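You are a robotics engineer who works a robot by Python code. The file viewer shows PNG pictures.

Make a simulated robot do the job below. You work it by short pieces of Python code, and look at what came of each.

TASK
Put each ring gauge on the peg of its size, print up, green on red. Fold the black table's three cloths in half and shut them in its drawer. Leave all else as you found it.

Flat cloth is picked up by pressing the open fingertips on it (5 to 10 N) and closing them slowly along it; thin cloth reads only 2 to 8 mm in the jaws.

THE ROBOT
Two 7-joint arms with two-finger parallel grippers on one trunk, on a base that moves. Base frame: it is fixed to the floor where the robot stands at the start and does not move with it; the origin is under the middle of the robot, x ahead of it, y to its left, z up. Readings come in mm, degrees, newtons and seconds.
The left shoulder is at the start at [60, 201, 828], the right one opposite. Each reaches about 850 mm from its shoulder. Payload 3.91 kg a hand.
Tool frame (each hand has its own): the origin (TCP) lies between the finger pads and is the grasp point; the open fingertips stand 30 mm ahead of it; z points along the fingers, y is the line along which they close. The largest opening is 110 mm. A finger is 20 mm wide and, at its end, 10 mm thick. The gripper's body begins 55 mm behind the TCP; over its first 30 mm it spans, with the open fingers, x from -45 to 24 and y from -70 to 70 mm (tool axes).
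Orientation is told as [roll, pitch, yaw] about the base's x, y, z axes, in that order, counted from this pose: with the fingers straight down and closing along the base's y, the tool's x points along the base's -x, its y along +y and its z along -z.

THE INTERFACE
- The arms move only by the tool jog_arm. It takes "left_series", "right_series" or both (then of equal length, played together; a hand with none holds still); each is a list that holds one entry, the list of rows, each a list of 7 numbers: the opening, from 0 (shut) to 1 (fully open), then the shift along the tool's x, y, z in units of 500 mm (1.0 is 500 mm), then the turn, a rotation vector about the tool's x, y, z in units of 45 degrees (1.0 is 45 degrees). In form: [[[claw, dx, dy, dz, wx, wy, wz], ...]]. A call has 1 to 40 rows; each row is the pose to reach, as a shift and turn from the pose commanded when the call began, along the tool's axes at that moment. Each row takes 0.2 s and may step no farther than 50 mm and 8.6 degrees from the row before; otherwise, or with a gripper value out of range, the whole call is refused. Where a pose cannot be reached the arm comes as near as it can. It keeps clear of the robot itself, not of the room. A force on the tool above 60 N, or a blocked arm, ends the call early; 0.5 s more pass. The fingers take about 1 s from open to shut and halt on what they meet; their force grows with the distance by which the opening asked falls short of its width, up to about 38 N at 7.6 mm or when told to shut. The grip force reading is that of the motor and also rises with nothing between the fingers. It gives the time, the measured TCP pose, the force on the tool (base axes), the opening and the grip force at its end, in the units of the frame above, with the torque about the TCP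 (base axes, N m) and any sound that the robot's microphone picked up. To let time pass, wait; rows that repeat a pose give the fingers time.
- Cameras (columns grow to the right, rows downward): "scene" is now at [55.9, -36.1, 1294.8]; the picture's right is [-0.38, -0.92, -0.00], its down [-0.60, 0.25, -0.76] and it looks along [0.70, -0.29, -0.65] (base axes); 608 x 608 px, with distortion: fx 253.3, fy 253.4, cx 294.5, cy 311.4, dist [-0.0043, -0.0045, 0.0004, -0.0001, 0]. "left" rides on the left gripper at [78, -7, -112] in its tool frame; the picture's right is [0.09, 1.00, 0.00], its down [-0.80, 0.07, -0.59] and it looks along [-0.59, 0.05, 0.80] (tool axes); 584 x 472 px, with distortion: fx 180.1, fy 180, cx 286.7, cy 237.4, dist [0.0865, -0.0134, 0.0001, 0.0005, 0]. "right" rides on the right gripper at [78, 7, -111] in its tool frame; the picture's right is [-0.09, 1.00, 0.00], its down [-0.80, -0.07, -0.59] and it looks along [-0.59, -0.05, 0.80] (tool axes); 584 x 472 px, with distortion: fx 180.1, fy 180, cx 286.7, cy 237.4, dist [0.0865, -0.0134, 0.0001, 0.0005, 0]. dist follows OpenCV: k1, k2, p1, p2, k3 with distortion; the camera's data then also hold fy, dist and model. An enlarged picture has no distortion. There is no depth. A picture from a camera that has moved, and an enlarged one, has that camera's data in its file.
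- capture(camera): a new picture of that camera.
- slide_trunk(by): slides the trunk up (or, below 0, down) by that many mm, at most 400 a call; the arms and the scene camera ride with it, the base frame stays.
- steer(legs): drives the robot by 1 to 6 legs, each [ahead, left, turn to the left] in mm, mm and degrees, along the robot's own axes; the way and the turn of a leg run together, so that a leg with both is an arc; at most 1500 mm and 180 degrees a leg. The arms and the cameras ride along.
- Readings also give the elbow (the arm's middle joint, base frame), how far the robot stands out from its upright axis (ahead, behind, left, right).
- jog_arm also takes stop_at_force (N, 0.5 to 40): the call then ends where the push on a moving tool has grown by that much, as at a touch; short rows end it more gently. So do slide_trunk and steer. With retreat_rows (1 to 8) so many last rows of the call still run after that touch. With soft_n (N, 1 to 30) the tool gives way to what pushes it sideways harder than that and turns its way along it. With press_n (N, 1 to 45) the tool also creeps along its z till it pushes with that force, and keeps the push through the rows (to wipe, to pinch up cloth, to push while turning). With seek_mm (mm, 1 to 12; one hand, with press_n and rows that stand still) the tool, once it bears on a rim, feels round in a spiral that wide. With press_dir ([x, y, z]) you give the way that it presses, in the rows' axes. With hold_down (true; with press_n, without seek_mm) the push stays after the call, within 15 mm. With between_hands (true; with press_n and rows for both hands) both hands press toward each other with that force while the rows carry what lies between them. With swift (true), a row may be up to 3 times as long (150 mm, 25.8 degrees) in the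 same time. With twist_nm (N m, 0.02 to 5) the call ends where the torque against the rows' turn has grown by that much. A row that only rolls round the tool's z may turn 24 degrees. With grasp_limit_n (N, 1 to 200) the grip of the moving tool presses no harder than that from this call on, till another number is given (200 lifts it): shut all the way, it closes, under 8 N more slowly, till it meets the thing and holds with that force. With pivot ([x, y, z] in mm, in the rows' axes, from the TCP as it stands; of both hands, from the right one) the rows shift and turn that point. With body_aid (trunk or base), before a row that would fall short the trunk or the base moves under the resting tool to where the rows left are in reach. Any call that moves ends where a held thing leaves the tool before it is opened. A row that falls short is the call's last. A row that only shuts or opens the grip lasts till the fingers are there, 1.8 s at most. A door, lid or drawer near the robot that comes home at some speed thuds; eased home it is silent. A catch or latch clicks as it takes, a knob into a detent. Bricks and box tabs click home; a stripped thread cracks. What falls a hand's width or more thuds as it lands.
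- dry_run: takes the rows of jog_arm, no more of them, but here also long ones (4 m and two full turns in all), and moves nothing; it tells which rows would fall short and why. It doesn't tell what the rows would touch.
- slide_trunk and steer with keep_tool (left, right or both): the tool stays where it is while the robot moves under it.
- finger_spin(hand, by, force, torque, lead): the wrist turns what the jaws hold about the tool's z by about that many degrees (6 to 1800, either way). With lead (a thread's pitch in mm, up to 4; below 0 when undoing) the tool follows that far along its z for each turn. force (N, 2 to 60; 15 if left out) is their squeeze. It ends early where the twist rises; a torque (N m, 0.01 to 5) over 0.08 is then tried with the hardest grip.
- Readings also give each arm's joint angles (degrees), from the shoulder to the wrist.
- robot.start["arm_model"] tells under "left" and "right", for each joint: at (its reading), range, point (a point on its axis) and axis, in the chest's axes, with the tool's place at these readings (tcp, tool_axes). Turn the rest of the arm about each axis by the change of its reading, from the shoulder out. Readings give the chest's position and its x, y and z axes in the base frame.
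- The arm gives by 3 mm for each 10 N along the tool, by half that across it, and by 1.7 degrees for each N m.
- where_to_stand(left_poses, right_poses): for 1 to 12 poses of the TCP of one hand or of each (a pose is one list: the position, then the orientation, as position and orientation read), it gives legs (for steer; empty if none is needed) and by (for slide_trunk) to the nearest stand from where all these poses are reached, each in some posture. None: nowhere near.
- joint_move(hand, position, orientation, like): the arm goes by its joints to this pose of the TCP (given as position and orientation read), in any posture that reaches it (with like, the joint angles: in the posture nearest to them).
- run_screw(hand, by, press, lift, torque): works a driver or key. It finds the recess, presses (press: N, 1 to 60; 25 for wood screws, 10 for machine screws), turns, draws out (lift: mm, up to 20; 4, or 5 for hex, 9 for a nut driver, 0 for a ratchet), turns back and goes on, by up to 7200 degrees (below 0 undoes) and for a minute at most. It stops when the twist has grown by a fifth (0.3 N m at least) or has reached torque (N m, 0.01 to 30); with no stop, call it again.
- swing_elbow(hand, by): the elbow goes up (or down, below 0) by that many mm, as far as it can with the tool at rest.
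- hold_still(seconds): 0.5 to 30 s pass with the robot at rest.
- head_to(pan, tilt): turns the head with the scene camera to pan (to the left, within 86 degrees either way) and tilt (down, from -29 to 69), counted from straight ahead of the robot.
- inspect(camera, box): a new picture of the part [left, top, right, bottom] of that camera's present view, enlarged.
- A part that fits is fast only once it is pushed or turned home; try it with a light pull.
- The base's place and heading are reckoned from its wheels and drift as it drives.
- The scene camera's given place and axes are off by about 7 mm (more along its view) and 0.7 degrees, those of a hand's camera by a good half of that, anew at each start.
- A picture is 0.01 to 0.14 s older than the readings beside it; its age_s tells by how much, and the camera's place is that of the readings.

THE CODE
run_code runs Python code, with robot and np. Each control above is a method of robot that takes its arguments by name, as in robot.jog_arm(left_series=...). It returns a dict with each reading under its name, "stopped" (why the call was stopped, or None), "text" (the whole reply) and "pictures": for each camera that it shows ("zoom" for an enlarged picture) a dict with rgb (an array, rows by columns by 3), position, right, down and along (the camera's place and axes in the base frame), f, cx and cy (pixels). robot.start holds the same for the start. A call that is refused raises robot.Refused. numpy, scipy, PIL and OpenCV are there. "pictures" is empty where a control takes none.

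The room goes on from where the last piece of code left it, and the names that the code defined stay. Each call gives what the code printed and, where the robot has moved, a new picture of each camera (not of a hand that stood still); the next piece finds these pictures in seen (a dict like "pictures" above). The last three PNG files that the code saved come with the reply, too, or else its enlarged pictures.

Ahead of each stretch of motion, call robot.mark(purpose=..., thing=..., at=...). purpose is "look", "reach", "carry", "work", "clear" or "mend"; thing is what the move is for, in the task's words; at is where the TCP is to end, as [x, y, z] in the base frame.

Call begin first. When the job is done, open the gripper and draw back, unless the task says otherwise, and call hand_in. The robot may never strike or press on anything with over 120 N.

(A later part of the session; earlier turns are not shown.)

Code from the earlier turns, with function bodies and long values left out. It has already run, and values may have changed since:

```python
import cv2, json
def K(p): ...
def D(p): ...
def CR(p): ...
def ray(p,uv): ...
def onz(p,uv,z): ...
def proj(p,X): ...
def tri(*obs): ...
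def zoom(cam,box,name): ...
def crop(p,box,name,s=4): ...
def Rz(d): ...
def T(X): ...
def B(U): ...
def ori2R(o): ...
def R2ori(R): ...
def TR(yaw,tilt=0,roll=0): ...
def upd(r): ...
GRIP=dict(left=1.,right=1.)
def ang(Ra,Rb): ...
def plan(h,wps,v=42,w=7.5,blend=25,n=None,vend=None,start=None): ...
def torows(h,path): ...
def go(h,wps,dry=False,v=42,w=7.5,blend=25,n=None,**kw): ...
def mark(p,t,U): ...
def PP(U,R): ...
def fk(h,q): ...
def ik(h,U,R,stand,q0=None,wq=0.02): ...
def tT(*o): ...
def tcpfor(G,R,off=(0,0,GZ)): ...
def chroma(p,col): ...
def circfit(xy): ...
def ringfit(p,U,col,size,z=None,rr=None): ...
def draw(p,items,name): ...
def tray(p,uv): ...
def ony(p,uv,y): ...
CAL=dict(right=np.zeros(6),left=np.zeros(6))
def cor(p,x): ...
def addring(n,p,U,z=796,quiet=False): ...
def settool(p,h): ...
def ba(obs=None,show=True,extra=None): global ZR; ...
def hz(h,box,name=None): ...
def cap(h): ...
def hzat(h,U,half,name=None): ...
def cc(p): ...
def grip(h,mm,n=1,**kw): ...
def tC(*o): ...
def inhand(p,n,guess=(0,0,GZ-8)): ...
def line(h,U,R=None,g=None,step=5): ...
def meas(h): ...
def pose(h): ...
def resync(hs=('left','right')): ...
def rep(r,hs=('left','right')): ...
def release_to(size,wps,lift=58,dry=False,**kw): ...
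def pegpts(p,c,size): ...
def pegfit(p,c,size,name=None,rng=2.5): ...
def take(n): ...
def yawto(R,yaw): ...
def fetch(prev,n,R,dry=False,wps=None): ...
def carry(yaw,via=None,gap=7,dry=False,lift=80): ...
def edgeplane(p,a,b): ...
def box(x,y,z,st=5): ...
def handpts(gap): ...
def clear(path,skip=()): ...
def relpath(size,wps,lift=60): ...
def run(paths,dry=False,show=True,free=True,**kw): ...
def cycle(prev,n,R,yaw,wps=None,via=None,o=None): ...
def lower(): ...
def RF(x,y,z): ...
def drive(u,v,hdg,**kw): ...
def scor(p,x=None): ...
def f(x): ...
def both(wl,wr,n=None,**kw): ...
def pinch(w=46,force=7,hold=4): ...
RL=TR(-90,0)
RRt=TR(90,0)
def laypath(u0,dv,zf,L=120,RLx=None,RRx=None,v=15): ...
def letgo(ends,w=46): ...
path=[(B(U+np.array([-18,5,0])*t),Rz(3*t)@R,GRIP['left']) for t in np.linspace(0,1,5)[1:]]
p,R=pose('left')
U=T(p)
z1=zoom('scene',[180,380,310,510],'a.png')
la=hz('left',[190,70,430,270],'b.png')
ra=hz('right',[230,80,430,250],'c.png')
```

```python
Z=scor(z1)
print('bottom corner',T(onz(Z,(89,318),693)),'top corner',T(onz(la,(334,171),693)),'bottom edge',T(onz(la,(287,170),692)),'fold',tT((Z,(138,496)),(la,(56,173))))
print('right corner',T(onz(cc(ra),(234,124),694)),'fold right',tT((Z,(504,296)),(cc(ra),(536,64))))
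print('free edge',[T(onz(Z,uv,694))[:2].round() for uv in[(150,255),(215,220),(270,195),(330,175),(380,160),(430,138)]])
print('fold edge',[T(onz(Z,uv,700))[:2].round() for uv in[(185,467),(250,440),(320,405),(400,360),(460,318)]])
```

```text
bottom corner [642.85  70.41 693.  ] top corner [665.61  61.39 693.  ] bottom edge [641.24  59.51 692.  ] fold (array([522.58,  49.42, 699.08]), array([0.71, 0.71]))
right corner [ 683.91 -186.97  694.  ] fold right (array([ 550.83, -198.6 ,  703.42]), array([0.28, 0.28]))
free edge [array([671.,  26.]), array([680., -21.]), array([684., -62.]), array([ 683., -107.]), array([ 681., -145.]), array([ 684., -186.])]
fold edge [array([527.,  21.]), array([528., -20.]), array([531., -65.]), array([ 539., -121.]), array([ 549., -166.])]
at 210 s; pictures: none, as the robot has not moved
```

```python
mark('reach','purple cloth',(886,-268,811))
r=go('left',[(RF(545,90,880),RL,40)],v=35)
r=drive(342,-184,0.6)
LL=cap('left');RR=cap('right')
la=hz('left',[110,90,450,290],'a.png');ra=hz('right',[130,90,470,290],'b.png')
```

```text
t 211.1 stopped None chest z 1067.7
  left [713.1  37.7 879.5] o [ -0.    0.1 -90.1] F [ 0.  -0.1  0.5] gap 40.3 gf 0.1 elb [ 487.  134. 1282.] q [-17.6, 54.1, -7.7, 80.9, -17.4, 51.1, -66.5]
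  err left [ 0.42 -0.53 -0.55] 0.14
t 213.1 stopped None chest z 1067.7
  left [881.9 -90.5 879.2] o [  0.1   0.1 -90.7] F [ 0.3 -0.3  0.3] gap 40.3 gf 0.1 elb [ 656.    7. 1282.] q [-17.6, 54.1, -7.8, 81.0, -17.4, 51.0, -66.4]
  right [ 882.6 -269.9  879.8] o [-0.1  0.  89.4] F [ 0.4 -0.8  0.2] gap 46.4 gf 0.1 elb [ 666. -401. 1271.] q [-11.5, 54.5, 3.1, 80.1, -27.8, 53.5, -57.6]
base [ 339.74 -183.7     0.  ] 0.1999999999999993 [600.0, 290.0, 290.0, 290.0]
at 213 s; pictures: scene, right, left, a.png, b.png
```

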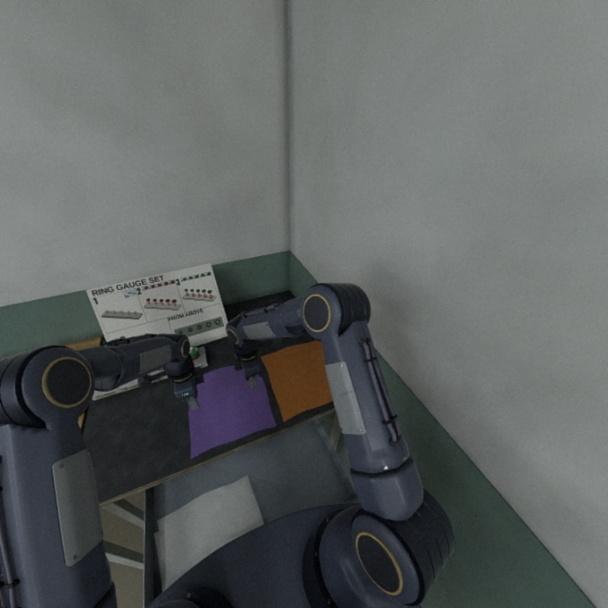

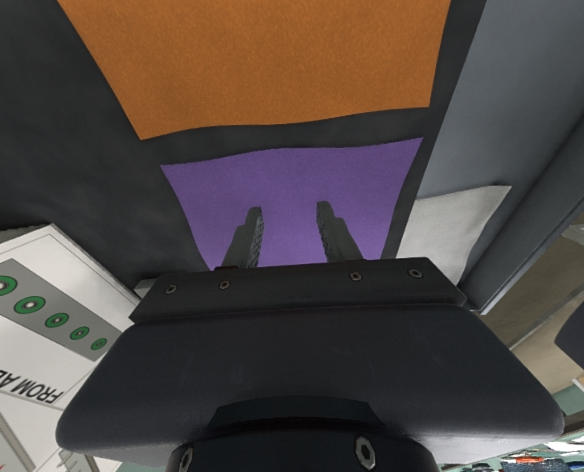

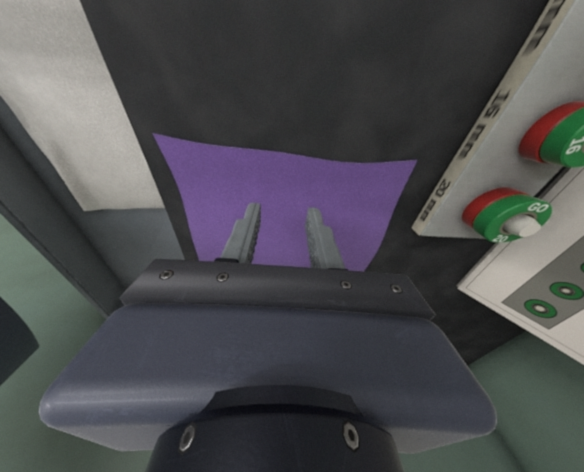

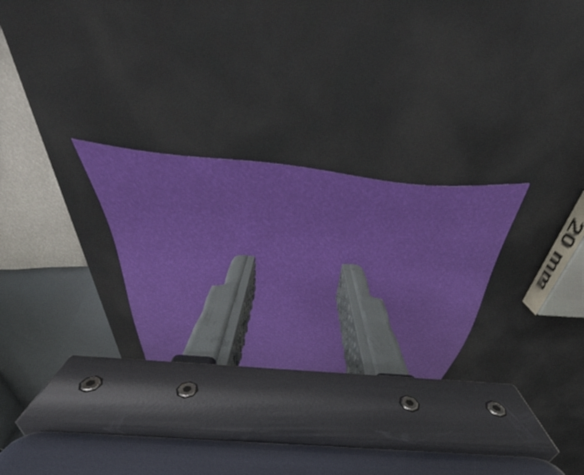

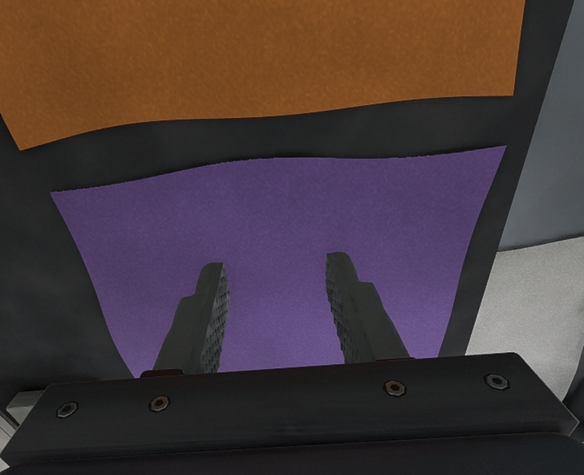

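```python
fl=hz('left',[235,190,335,250],'c.png')
def outline(p,col,z=781.5):
    a=p['rgb'].astype(int)
    m=((a[...,2]-a[...,1]>14)&(a[...,0]>a[...,1])) if col=='p' else ((a[...,0]-a[...,2]>35)&(a[...,0]-a[...,1]>22))
    m=cv2.morphologyEx(m.astype(np.uint8),cv2.MORPH_OPEN,np.ones((3,3)));c=max(cv2.findContours(m,cv2.RETR_EXTERNAL,cv2.CHAIN_APPROX_NONE)[0],key=len)[:,0]
    return np.array([T(onz(p,uv.astype(float),z))[:2] for uv in c[::2]])
print('left',[T(onz(la,uv,781.5)) for uv in[(71,138),(530,183)]],'right',[T(onz(cc(ra),uv,781.5)) for uv in[(507,145),(50,192)]])
zs_=zoom('scene',[180,350,300,470],'a.png');O=outline(scor(zs_),'p')
for v in range(-290,-50,25):
    k=np.abs(O[:,1]-v)<2;print(v,O[k,0].min().round(1),O[k,0].max().round(1))
```

```text
left [array([747.09, -51.1 , 781.5 ]), array([1016.55,  -54.49,  781.5 ])] right [array([ 746.73, -302.57,  781.5 ]), array([1017.96, -304.35,  781.5 ])]
-290 748.6 945.3
-265 752.0 947.2
-240 754.1 995.7
-215 753.9 1026.0
-190 752.9 1028.8
-165 753.1 1029.4
-140 754.6 1027.1
-115 755.0 1024.2
-90 752.8 989.3
-65 748.8 906.3
at 213 s; pictures: c.png, a.png
```

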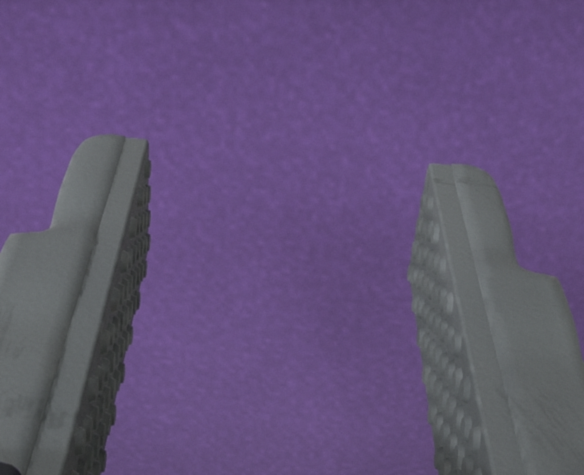

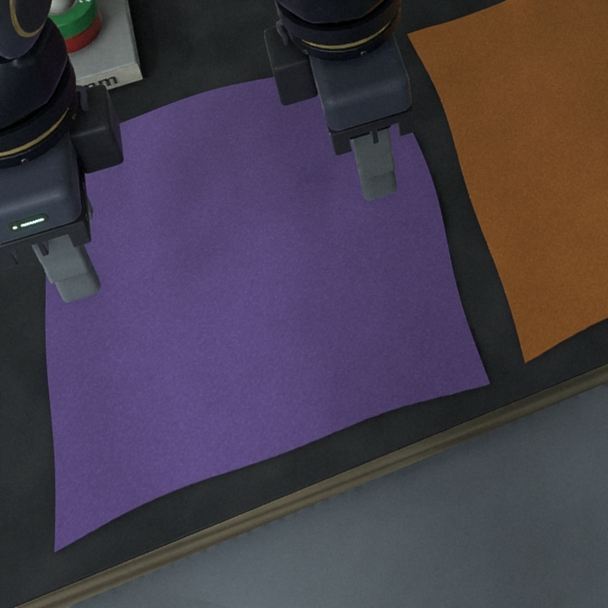

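```python
def onzt(p,uv,z):
    o,d=tray(p,uv);return o+d*(z-o[2])/d[2]
a,b=onzt(fl,(148,141),30),onzt(fl,(429,165),30);print(a,b)
dy=-(a[1]+b[1])/2;CAL['left']=np.array([9.6-(a[0]+b[0])/2,dy,0,0,0,0]);print(CAL['left'])
cl=[T(onz(cc(la),uv,781.5)) for uv in[(71,138),(530,183)]];print(cl)
ul=(cl[0][0]+cl[1][0])/2+7;ur=882.3+7
def pinch(w=40,force=9,hold=4,gs=None):
    gs=gs or [w]*hold+list(np.arange(w-6,5,-6))+[0]
    r=run({h:[(*pose(h),g/110) for g in gs] for h in('left','right')},press_n=force,grasp_limit_n=200)
    print([l for l in r['text'].split('\n') if 'mean' in l or 'moment' in l]);return r
mark('reach','purple cloth',(ur,-268,811))
r=run(both([((ul,-88,813),RL,40)],[((ur,-268,813),RRt,40)],v=25))
mark('work','purple cloth',(ur,-268,811))
r=pinch()
la=hz('left',[90,100,490,290],'b.png');ra=hz('right',[90,100,490,290],'c.png');z1=zoom('scene',[170,350,300,480],'a.png')
```

```text
[  7.07 -23.97  30.  ] [ 6.92 17.54 30.  ]
[2.6  3.22 0.   0.   0.   0.  ]
[array([750.33, -48.54, 781.5 ]), array([1019.8 ,  -51.93,  781.5 ])]
t 214.6 stopped None chest z 1067.7
  left [891.7 -87.5 813. ] o [  0.    0.1 -90.2] F [ 0.1 -0.3  0.3] gap 40.3 gf 0.1 elb [ 686.    0. 1240.] q [-14.6, 62.6, -8.0, 77.8, -18.2, 45.1, -66.3]
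  right [ 888.8 -267.6  813.4] o [ 0.2  0.1 89.9] F [ 0.4 -0.6  0.2] gap 40.5 gf 0.1 elb [ 693. -390. 1230.] q [-9.8, 62.9, 1.8, 77.3, -29.4, 47.6, -57.5]
  err left [-0.39  0.52  0.02] 0.24
  err right [-0.53  0.37  0.42] 0.23
t 221.8 stopped None chest z 1067.8
  left [892.3 -88.  811.5] o [ -0.    0.3 -90.2] F [-1.3 -0.2 10. ] gap 2.3 gf 11.9 elb [ 687.   -1. 1238.] q [-14.5, 63.1, -8.0, 77.2, -18.3, 45.4, -66.3]
  right [ 890.  -267.1  811.2] o [-0.3  0.  89.9] F [ 1.8 -1.   7.2] gap 2.5 gf 7.3 elb [ 694. -389. 1228.] q [-9.8, 63.3, 1.7, 77.1, -29.6, 47.0, -57.4]
  err left [ 0.4  -0.25 -1.5 ] 0.27
  err right [ 0.95  0.69 -2.06] 0.36
['left_mean force: [-0.64, 0.27, 8.92]', 'left_moment: [0.08, -0.01, 0.01]', 'right_mean force: [0.41, -1.34, 8.74]', 'right_moment: [0.06, -0.01, 0.05]']
at 222 s; pictures: scene, right, left, b.png, c.png, a.png
```

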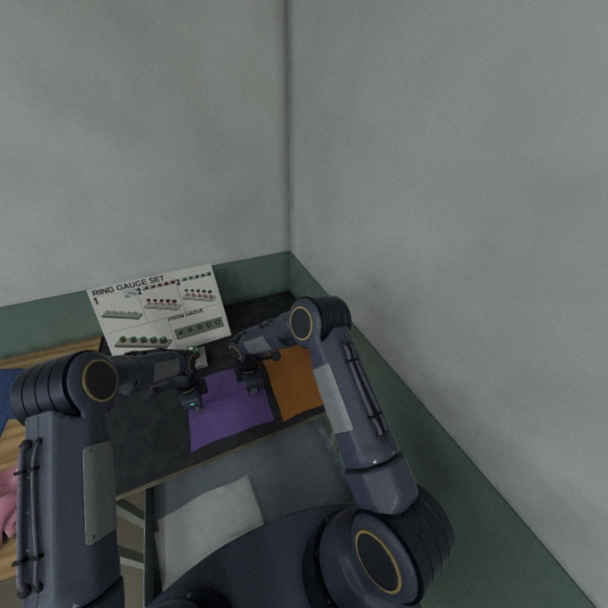

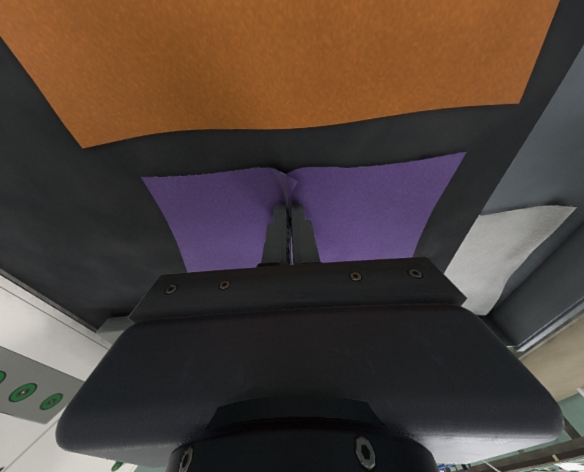

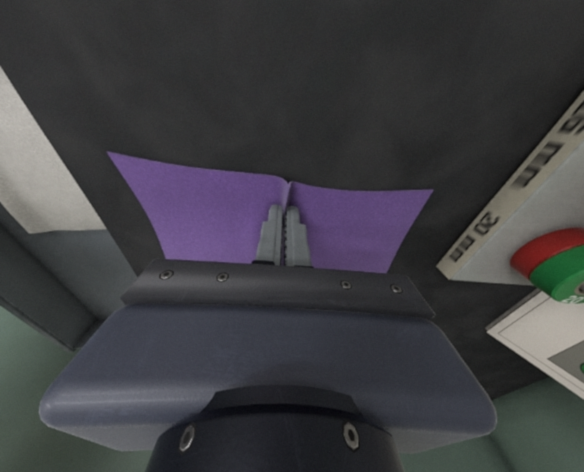

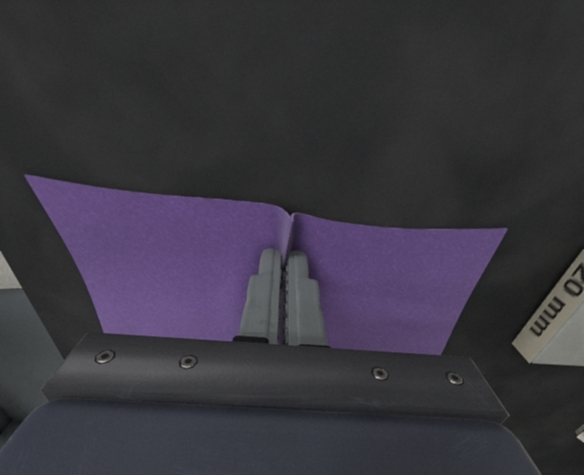

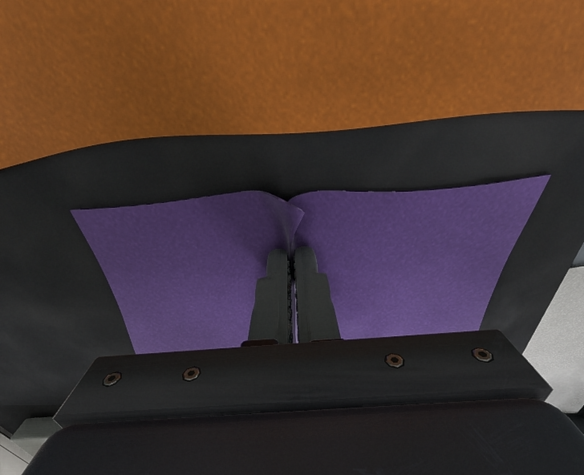

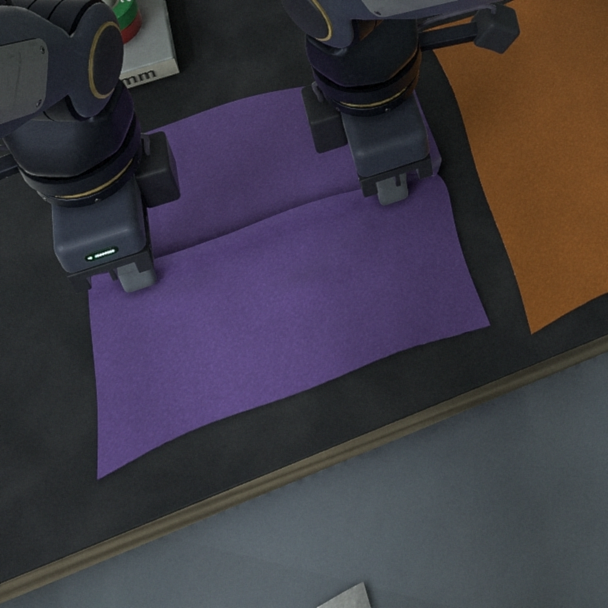

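```python
a=[T(onz(cc(la),uv,781.5)) for uv in[(24,174),(508,228)]];b=[T(onz(cc(ra),uv,781.5)) for uv in[(550,175),(70,209)]]
ul=T(la['tcp'])[0];ur=T(ra['tcp'])[0]
print(a,b,'left near/far',ul-a[0][0],a[1][0]-ul,'right',ur-b[0][0],b[1][0]-ur)
```

```text
[array([767.45, -49.63, 781.5 ]), array([1007.38,  -55.36,  781.5 ])] [array([ 767.46, -303.06,  781.5 ]), array([ 997.66, -308.23,  781.5 ])] left near/far 124.82931091644127 115.10632319466356 right 122.52302167936898 107.67929296504963
at 222 s; pictures: none, as the robot has not moved
```

```python
a=T(pose('left')[0]);b=T(pose('right')[0]);um=(a[0]+b[0])/2
mark('work','purple cloth',(b[0],b[1],955))
r=run(both([([a[0]-1,a[1],958],RL,None)],[([b[0]+1,b[1],958],RRt,None)],v=18));resync()
if not r['stopped']:
    mark('carry','purple cloth',(575,-400,727))
    r=drive(162,-208,0.6)
z1=zoom('scene',[120,320,360,560],'a.png');la=hz('left',[130,60,450,290],'b.png');ra=hz('right',[130,20,470,290],'c.png')
```

```text
t 224.8 stopped None chest z 1067.7
  left [891.  -88.1 955.1] o [  0.1  -0.3 -90. ] F [ 0.6 -1.6  0.1] gap 2.3 gf 11.0 elb [ 633.   21. 1308.] q [-18.4, 47.9, -5.7, 76.3, -17.0, 62.0, -66.9]
  right [ 890.3 -268.8  954.6] o [-0.  -0.1 89.9] F [ 0.2  0.7 -0.2] gap 2.5 gf 6.8 elb [ 644. -408. 1297.] q [-13.0, 48.8, 5.3, 75.5, -25.8, 64.0, -60.0]
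  err left [-0.23 -0.07 -2.9 ] 0.3
  err right [-0.65 -1.64 -3.35] 0.12
t 227.1 stopped None chest z 1067.7
  left [ 714.2 -104.4  954.7] o [  0.1  -0.3 -89.3] F [ 0.4 -2.2  0.3] gap 2.3 gf 11.8 elb [ 456.    2. 1308.] q [-18.3, 47.9, -5.7, 76.4, -17.0, 61.9, -67.0]
  right [ 716.1 -285.6  954.6] o [ 0.3 -0.2 90.5] F [ 0.2  1.2 -0.2] gap 2.5 gf 6.9 elb [ 472. -427. 1296.] q [-12.8, 49.0, 5.4, 75.1, -25.6, 64.5, -60.3]
base [ 162.37 -208.67    0.  ] 0.7999999999999972 [610.0, 290.0, 290.0, 300.0]
at 229 s; pictures: scene, right, left, a.png, b.png, c.png
```

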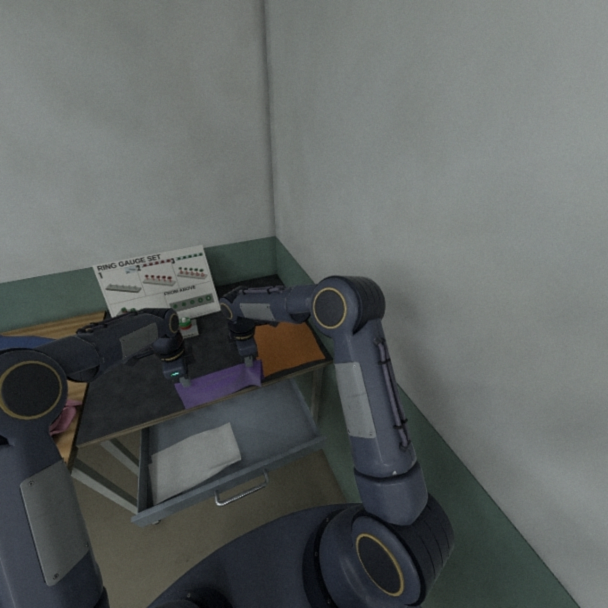

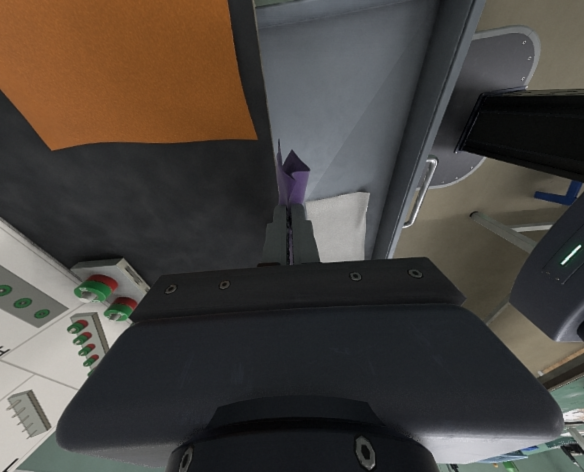

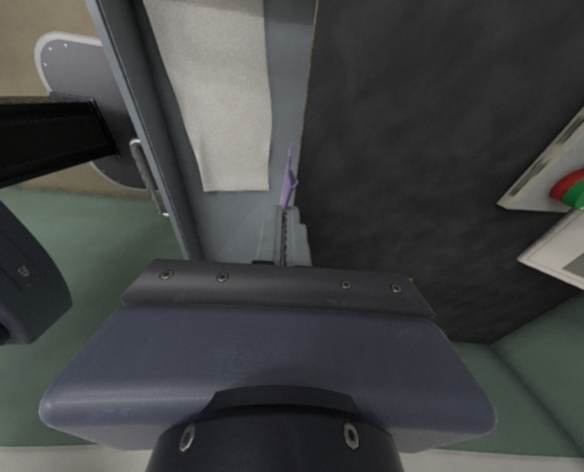

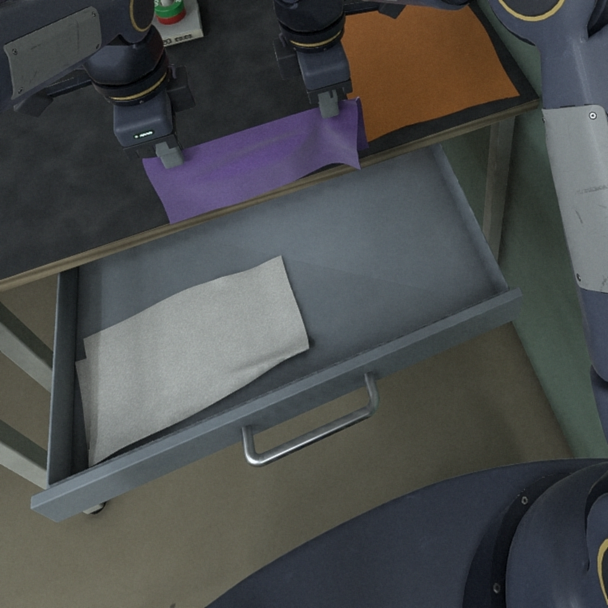

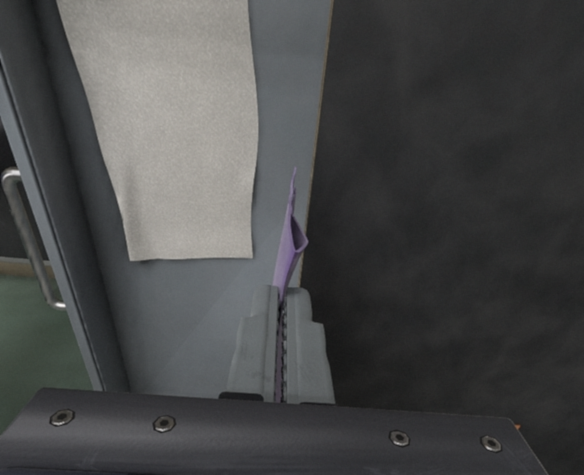

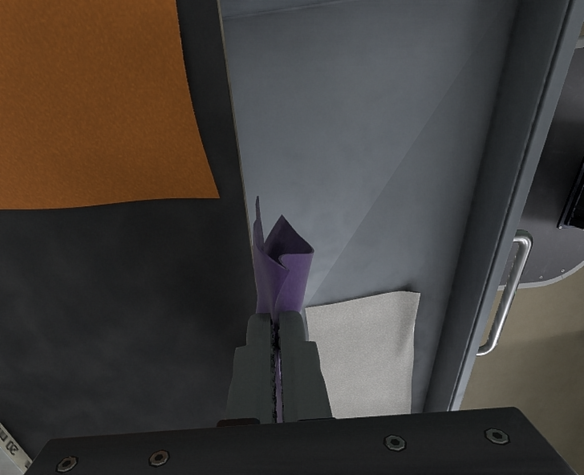

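```python
Z=scor(z1);ra_=cc(ra);la_=cc(la)
print('table edge',[T(onz(la_,uv,780.5)) for uv in[(333,0),(305,240)]],[T(onz(ra_,uv,780.5)) for uv in[(218,0),(247,240)]])
print('right wall floor',[T(onz(ra_,uv,691)) for uv in[(230,17),(350,2)]],[T(onz(Z,uv,691)) for uv in[(433,152),(490,290)]],'top',[T(onz(Z,uv,745)) for uv in[(441,147),(505,288)]])
print('white right',T(onz(ra_,(420,292),700)),T(onz(ra_,(306,308),693)),T(onz(la_,(252,258),693)))
print('corners',tT((Z,(170,223)),(la_,(295,167))),tT((Z,(360,168)),(ra_,(282,214))),tT((Z,(368,147)),(ra_,(258,196))))
print('orange',T(onz(ra_,(219,198),781.5)),'wall',T(onz(Z,(541,99),780.5)))
```

```text
table edge [array([731.63,  20.03, 780.5 ]), array([ 734.08, -122.85,  780.5 ])] [array([ 736.75, -425.88,  780.5 ]), array([ 736.86, -291.13,  780.5 ])]
right wall floor [array([ 736.44, -435.47,  691.  ]), array([ 643.11, -435.93,  691.  ])] [array([ 767.56, -435.54,  691.  ]), array([ 540.38, -431.96,  691.  ])] top [array([ 736.37, -437.33,  745.  ]), array([ 515.23, -438.2 ,  745.  ])]
white right [ 548.83 -195.02  700.  ] [ 682.04 -182.68  693.  ] [ 685.33 -179.5   693.  ]
corners (array([718.81, -66.62, 797.05]), array([0.31, 0.31])) (array([ 707.64, -311.1 ,  799.81]), array([1.21, 1.21])) (array([ 723.11, -327.6 ,  818.56]), array([0.72, 0.72]))
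orange [ 754.28 -323.93  781.5 ] wall [ 739.39 -602.02  780.5 ]
at 229 s; pictures: none, as the robot has not moved
```

```python
def laypath(u0,dv,zf,L=120,RLx=None,RRx=None,v=15,drag=140,slack=0.6):
    out={}
    for h,R,s in(('left',RLx if RLx is not None else RL,-1),('right',RRx if RRx is not None else RRt,1)):
        U=T(pose(h)[0]);vv=U[1]+dv+s*slack;zt=zf+30
        out[h]=[([u0,vv,zt+L+75],R,None),([u0,vv,zt+L+12],R,None),([u0-20,vv,zt+L-12],R,None),([u0-drag+12,vv,zt+14],R,None),([u0-drag,vv,zt+6],R,None)]
    return both(out['left'],out['right'],v=v,blend=10)
P=laypath(710,-104,692,L=122);r=run(P,dry=True)
if 'every row' in r['text']: r=run(P)
z1=zoom('scene',[190,350,350,510],'a.png');la=hz('left',[130,60,450,290],'b.png');ra=hz('right',[100,60,450,290],'c.png')
```

```text
every row is in reach
t 235.5 stopped None chest z 1067.7
  left [ 569.8 -209.3  728.6] o [ -0.   -0.2 -89.8] F [ 0.3 -0.5  0.6] gap 2.3 gf 11.6 elb [ 491. -125. 1226.] q [-32.2, 71.7, -10.7, 98.4, -20.8, 21.0, -42.6]
  right [ 570.3 -387.9  727. ] o [-0.1 -0.  90. ] F [ 0.5 -0.4  0.6] gap 2.5 gf 7.1 elb [ 515. -430. 1237.] q [-6.7, 60.2, -13.9, 110.4, -39.3, 12.6, -50.9]
  err left [-0.22 -0.3   0.63] 0.26
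  err right [ 0.31  1.09 -0.99] 0.11
at 236 s; pictures: scene, right, left, a.png, b.png, c.png
```

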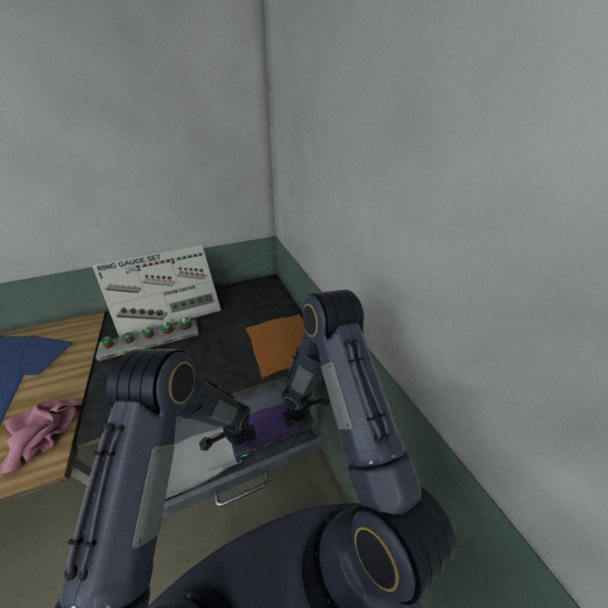

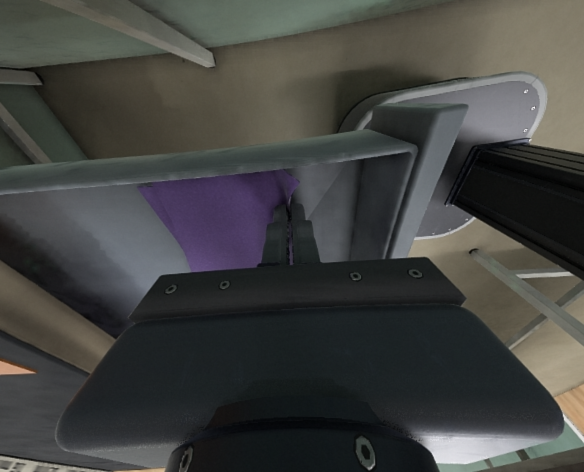

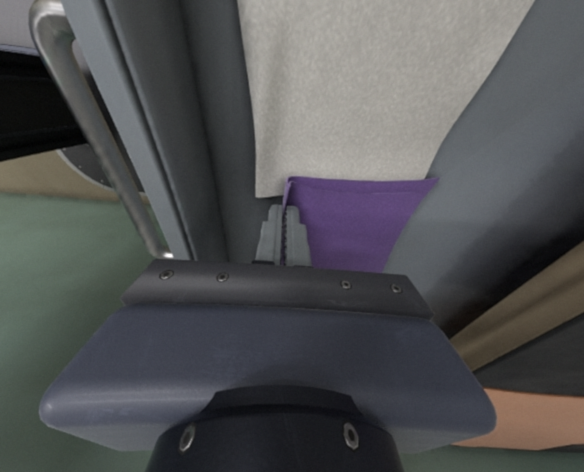

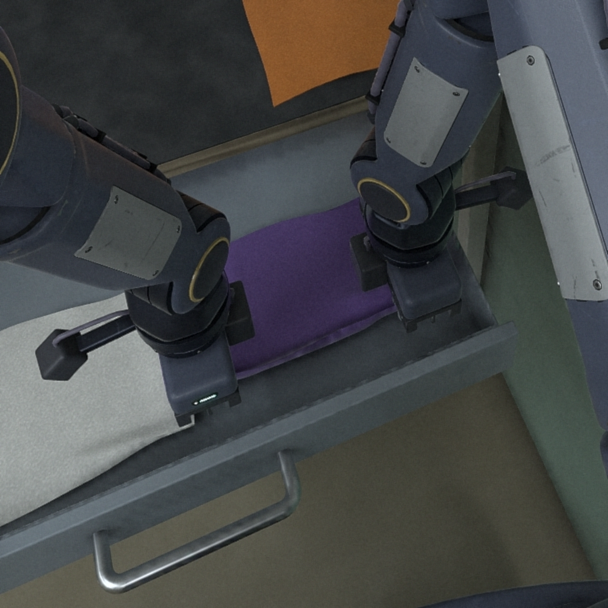

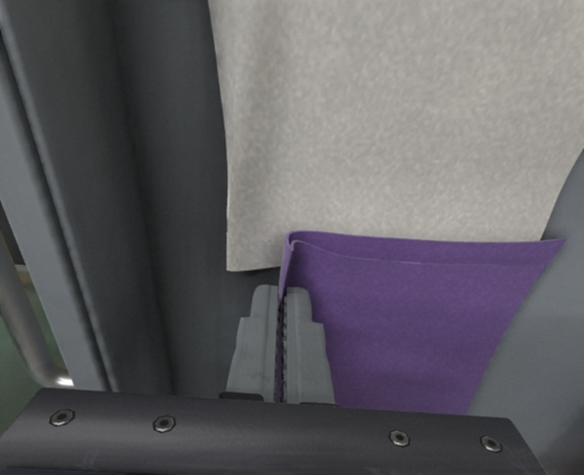

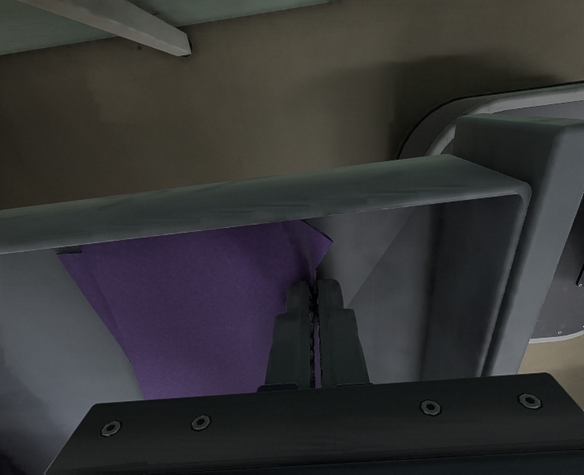

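```python
mark('clear','purple cloth',RF(350,-185,890))
P={}
for h,end in(('left',[(RF(500,-20,860),RL,40),(RF(548,-130,880),RL,40)]),('right',[(RF(350,-185,890),RRt,40)])):
    p,R=pose(h);GRIP[h]=26/110;U=T(p);P[h]=[(U+[-8,0,14],R,26),(U+[-14,0,45],R,30),(U+[-10 if h=='right' else 10,0,100],R,40)]+end
pl=plan('left',P['left'],v=32,blend=10);pr=plan('right',P['right'],v=32,blend=10)
Q={'left':[(*pose('left'),26/110)]+pl,'right':[(*pose('right'),26/110)]+pr}
r=run(Q,dry=True)
if 'every row' in r['text']: r=run(Q)
z1=zoom('scene',[200,370,330,500],'a.png');ra=hz('right',[60,60,330,280],'c.png')
```

```text
every row is in reach
t 239.8 stopped None chest z 1067.3
  left [ 712.5 -330.6  879. ] o [  0.   -0.1 -89.8] F [ 0.2 -0.1  0.4] gap 39.4 gf 0.1 elb [ 490. -146. 1210.] q [-34.4, 75.5, -3.2, 50.0, -14.7, 66.4, -50.0]
  right [ 515.5 -389.   889.7] o [-0.1 -0.1 90. ] F [ 0.4 -0.9  0.2] gap 38.5 gf 0.0 elb [ 377. -485. 1359.] q [-9.6, 27.2, -5.5, 126.7, -33.8, 32.3, -54.7]
  err left [ 0.16  0.44 -0.96] 0.2
  err right [ 0.37 -0.23 -0.34] 0.16
at 240 s; pictures: scene, right, left, a.png, c.png
```

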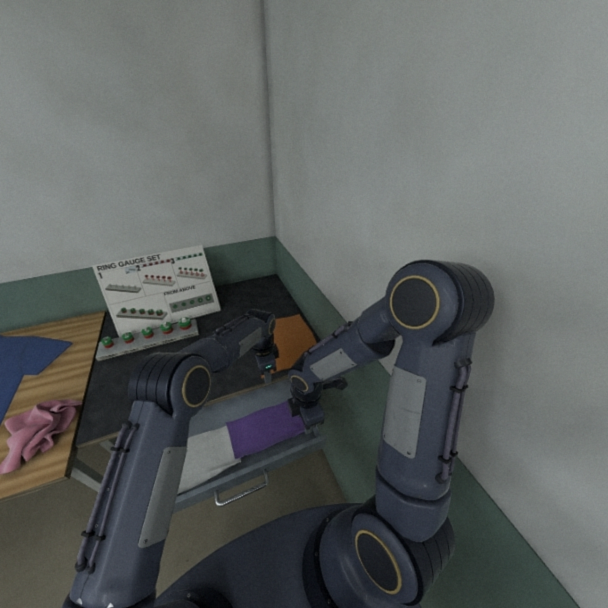

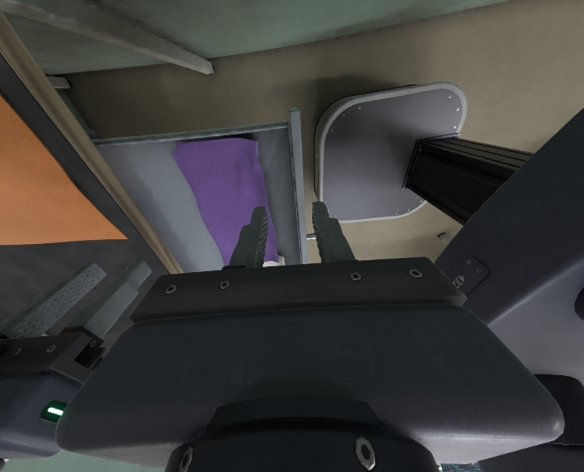

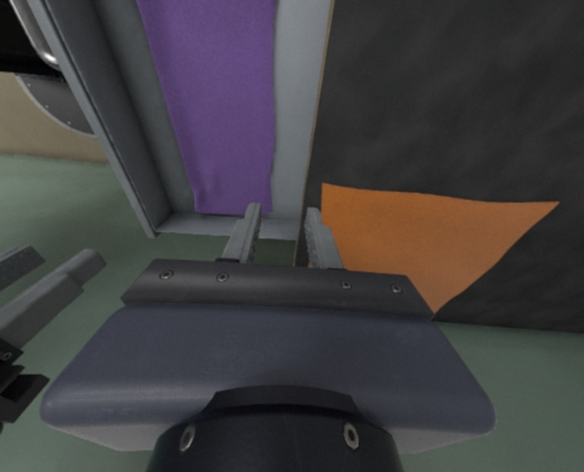

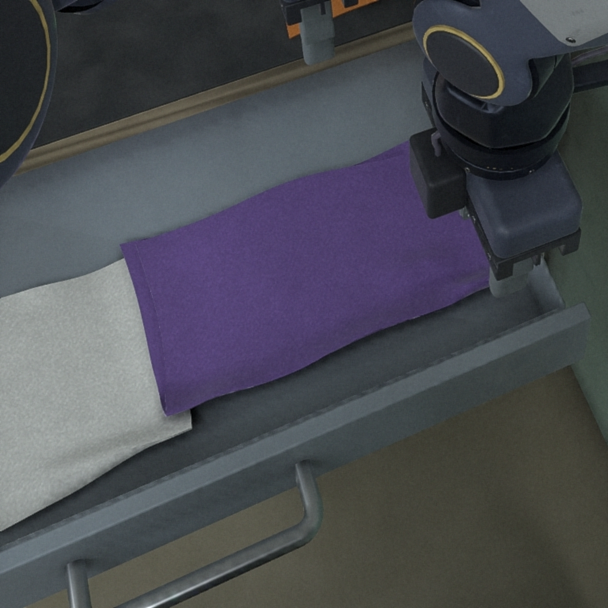

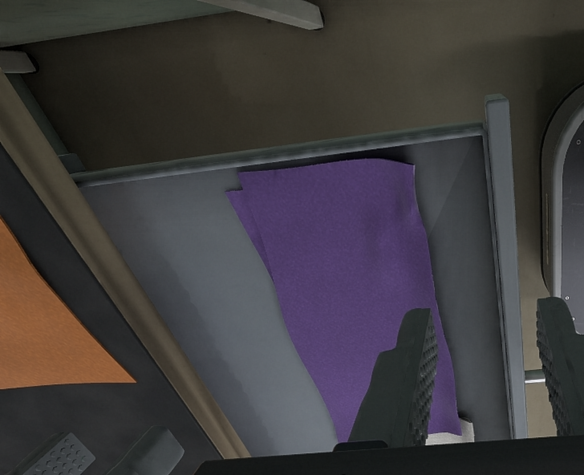

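```python
ra_=cc(ra);Z=scor(z1)
print('right top/bottom',T(onz(ra_,(239,172),694)),T(onz(ra_,(228,191),692)),'left bottom/top',T(onz(Z,(120,244),695)),T(onz(Z,(135,243),696)),'fold',T(onz(Z,(167,415),702)),T(onz(ra_,(414,165),700)))
LL=cc(cap('left'));print('orange left corners',T(onz(LL,(322,183),781.5)),T(onz(LL,(560,202),781.5)))
mark('reach','orange cloth',(890,-352,811))
r=drive(347,-212,0.6)
la=hz('left',[110,90,450,290],'a.png');z1=zoom('scene',[190,330,340,480],'b.png')
```

```text
right top/bottom [ 677.11 -428.85  694.  ] [ 691.12 -417.7   692.  ] left bottom/top [ 688.43 -168.71  695.  ] [ 684.68 -179.22  696.  ] fold [ 558.05 -179.6   702.  ] [ 557.65 -423.17  700.  ]
orange left corners [ 755.71 -321.87  781.5 ] [1027.64 -325.46  781.5 ]
t 241.7 stopped None chest z 1067.3
  left [ 897.6 -334.8  878.5] o [ -0.   -0.1 -90. ] F [ 0.3 -0.3  0.2] gap 39.4 gf 0.1 elb [ 675. -150. 1210.] q [-34.4, 75.6, -3.2, 50.0, -14.7, 66.4, -50.0]
  right [ 700.6 -392.8  889.5] o [-0.  -0.2 89.8] F [ 0.5 -0.8  0. ] gap 38.5 gf 0.2 elb [ 561. -488. 1359.] q [-9.6, 27.2, -5.5, 126.7, -33.8, 32.3, -54.7]
base [ 349.8  -210.48    0.  ] 0.6999999999999993 [610.0, 290.0, 300.0, 340.0]
at 242 s; pictures: scene, right, left, a.png, b.png
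```

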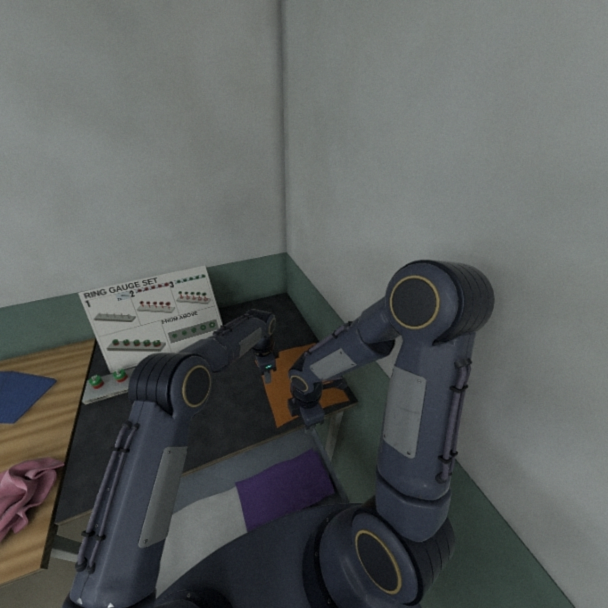

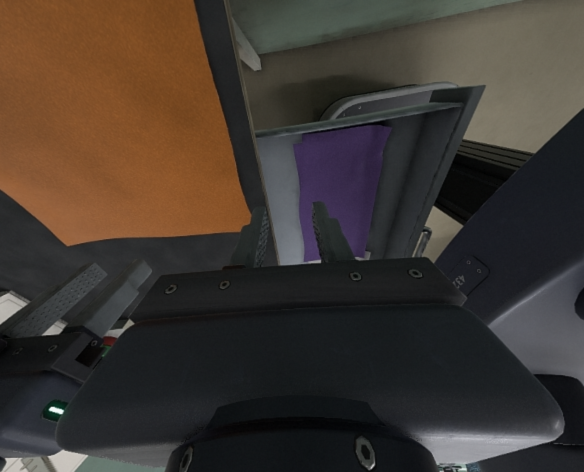

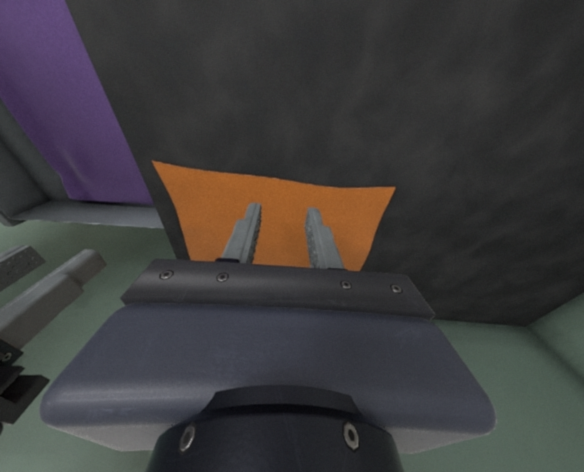

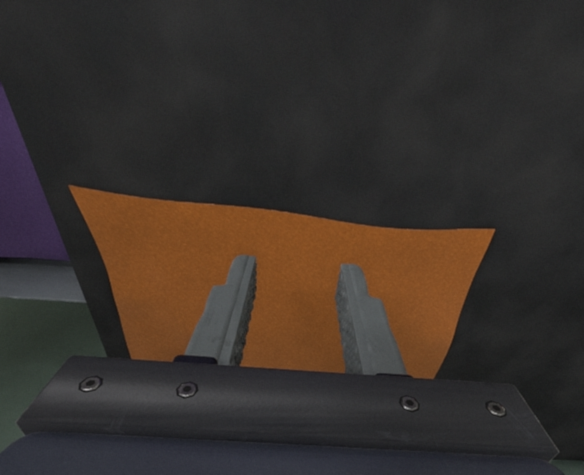

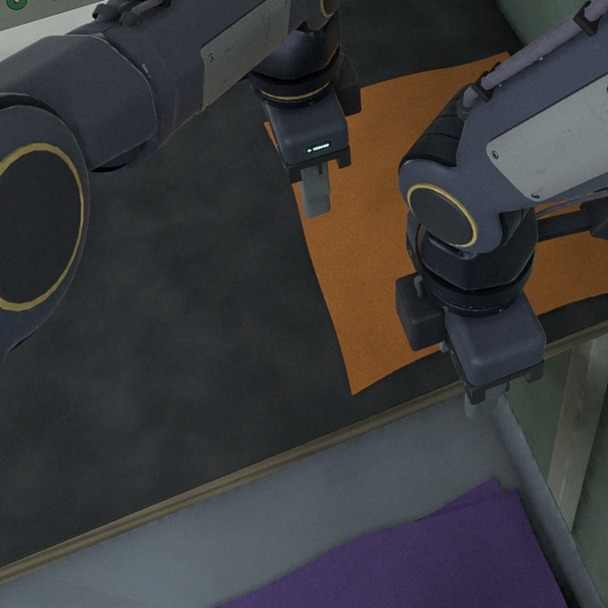

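```python
cl=[T(onz(cc(la),uv,781.5)) for uv in[(68,185),(496,229)]];print(cl)
ul=(cl[0][0]+cl[1][0])/2+6;vl=(cl[0][1]+cl[1][1])/2-34
P={'left':plan('left',[((ul,vl,813),RL,40)],v=25)};r=run(P,dry=True)
if 'every row' in r['text']:
    r=run(P)
    p,R=pose('left');U=T(p);D_=np.array([0,146.,0]);mark('work','orange cloth',U+D_)
    ts=np.cumsum([.4,.7]+[1]*10+[.7,.4]);ts/=ts[-1]
    r=run({'left':[(p,R,40/110)]*4+[(B(U+D_*t),R,40/110) for t in ts]},press_n=5)
la=hz('left',[90,100,490,290],'a.png');z1=zoom('scene',[180,340,330,490],'b.png');ra=hz('right',[0,0,320,280],'c.png')
```

```text
[array([ 755.72, -320.92,  781.5 ]), array([1026.39, -324.36,  781.5 ])]
every row is in reach
t 243.1 stopped None chest z 1067.3
  left [ 896.3 -356.3  813.2] o [  0.   -0.1 -90. ] F [0.3 0.1 0.6] gap 39.4 gf 0.1 elb [ 683. -173. 1161.] q [-34.2, 84.8, -3.2, 44.2, -15.0, 63.1, -48.8]
  err left [-0.73  0.35  0.22] 0.1
t 247.0 stopped None chest z 1067.4
  left [ 896.8 -213.   811.8] o [  0.2  -0.4 -90. ] F [ 0.4 -4.6  5.2] gap 39.4 gf 0.1 elb [ 695.  -81. 1221.] q [-23.0, 69.5, -5.0, 70.0, -18.2, 49.0, -56.8]
  err left [ 0.15 -2.56 -1.29] 0.45
at 247 s; pictures: scene, left, a.png, b.png, c.png
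```

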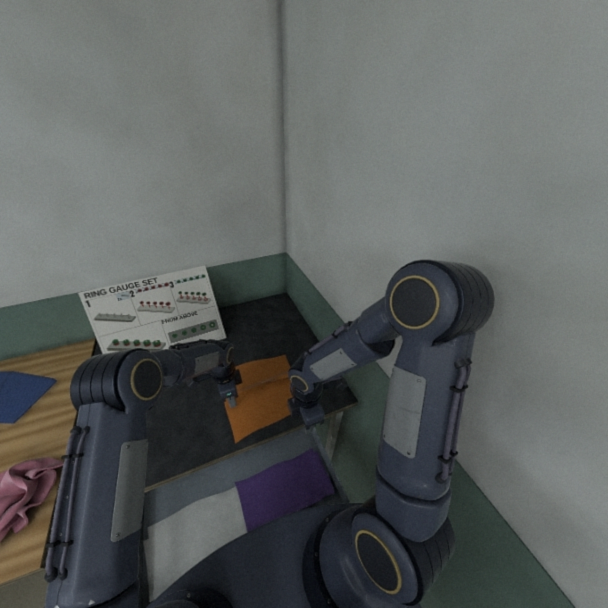

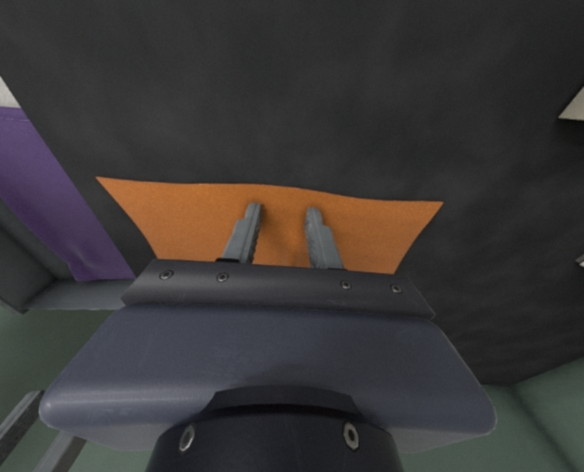

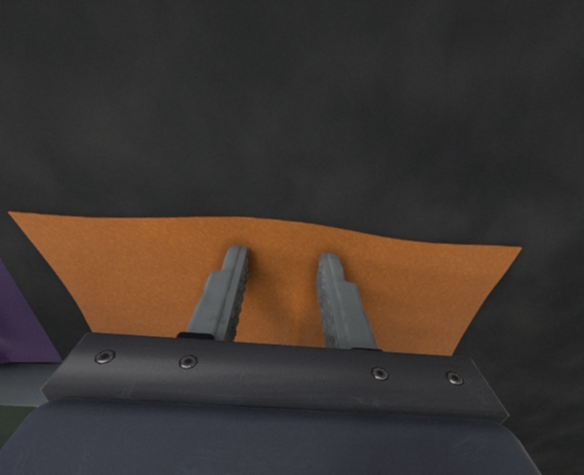

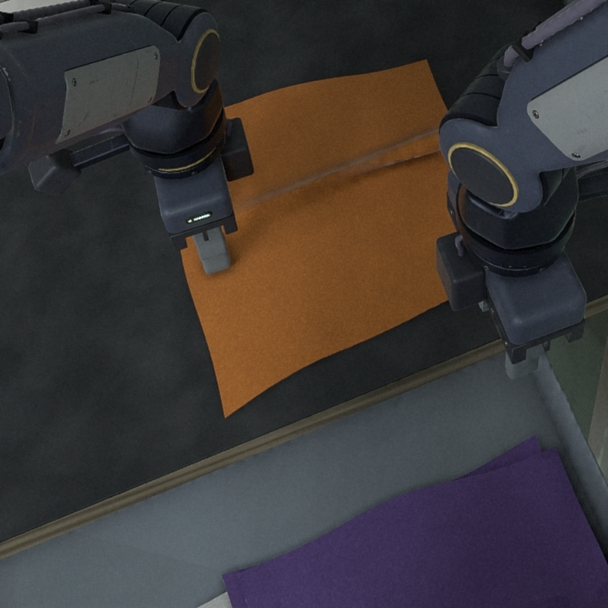

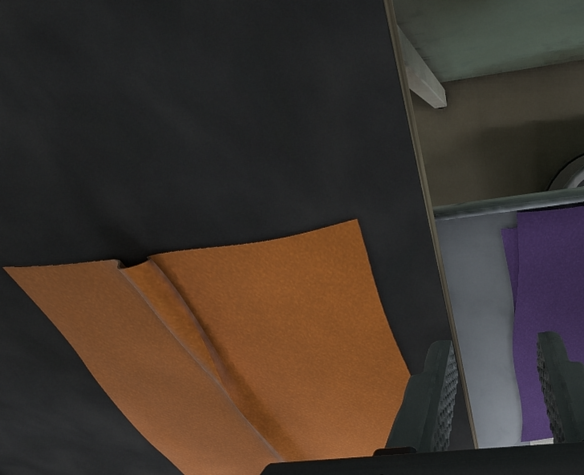

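```python
ra_=cc(ra);Z=scor(z1)
cl=[T(onz(cc(la),uv,781.5)) for uv in[(7,211),(522,247)]];print('left',cl,T(meas('left')[0]))
cr=[T(onz(ra_,uv,781.5)) for uv in[(358,219),(3,267)]];print('right',cr,T(onz(Z,(427,60),781.5)))
print('ridge feet',[T(onz(ra_,uv,782)) for uv in[(112,260),(155,256),(195,320),(225,372)]],[T(onz(ra_,(128,268),z)) for z in(790,797,804)])
print('ridge crest scene',[T(onz(Z,uv,795)) for uv in[(300,183),(380,152),(435,131)]],'foot',[T(onz(Z,uv,782)) for uv in[(380,165),(436,152)]])
q=hz('right',[20,100,150,230],'a.png')
```

```text
left [array([ 755.84, -194.26,  781.5 ]), array([1025.87, -190.26,  781.5 ])] [ 896.84 -213.03  811.82]
right [array([ 775.46, -446.69,  781.5 ]), array([1008.7 , -441.44,  781.5 ])] [1010.93 -441.28  781.5 ]
ridge feet [array([ 936.16, -438.96,  782.  ]), array([ 907.75, -438.66,  782.  ]), array([ 909.53, -396.28,  782.  ]), array([ 913.27, -353.49,  782.  ])] [array([ 921.21, -434.91,  790.  ]), array([ 913.68, -436.14,  797.  ]), array([ 906.14, -437.38,  804.  ])]
ridge crest scene [array([ 912.37, -293.09,  795.  ]), array([ 917.65, -365.42,  795.  ]), array([ 921.13, -417.38,  795.  ])] foot [array([ 913.85, -363.48,  782.  ]), array([ 908.87, -413.61,  782.  ])]
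at 247 s; pictures: a.png
```

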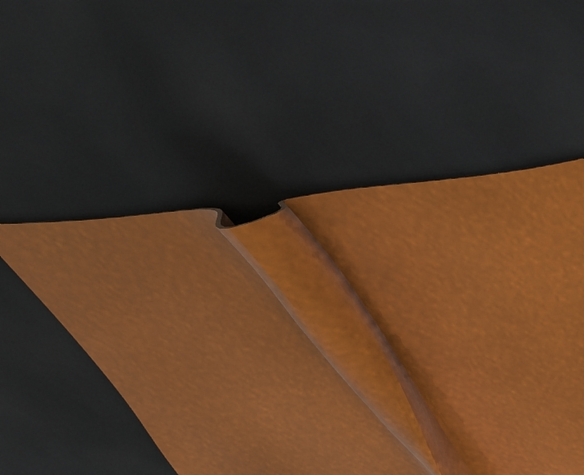

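```python
mark('mend','orange cloth',(922,-402,812))
r=go('right',[((850,-400,875),RRt,44),((921,-402,850),RRt,44),((922,-402,813),RRt,44)],v=32,blend=14)
p,R=pose('right')
if not r['stopped']: r=run({'right':[(p,R,g/110) for g in [44]*3+[53,62,71,80]]},press_n=6)
la=hz('left',[90,100,490,290],'a.png');z1=zoom('scene',[180,340,330,490],'b.png');ra=hz('right',[60,100,520,290],'c.png')
```

```text
t 249.5 stopped None chest z 1067.4
  right [ 921.5 -402.   813.2] o [-0.2 -0.2 89.8] F [ 0.3 -0.8  0.4] gap 44.5 gf 0.1 elb [ 699. -475. 1228.] q [1.5, 59.2, 0.3, 75.6, -27.6, 47.9, -71.4]
  err right [-0.46 -0.04  0.19] 0.3
t 251.6 stopped None chest z 1067.5
  right [ 922.9 -401.6  811.4] o [-0.1 -0.1 89.9] F [ 2.8 -0.8  6. ] gap 79.0 gf 0.1 elb [ 699. -474. 1226.] q [1.6, 59.6, 0.3, 75.1, -27.6, 48.0, -71.5]
  err right [ 1.13  0.43 -1.7 ] 0.08
at 252 s; pictures: scene, right, a.png, b.png, c.png
```

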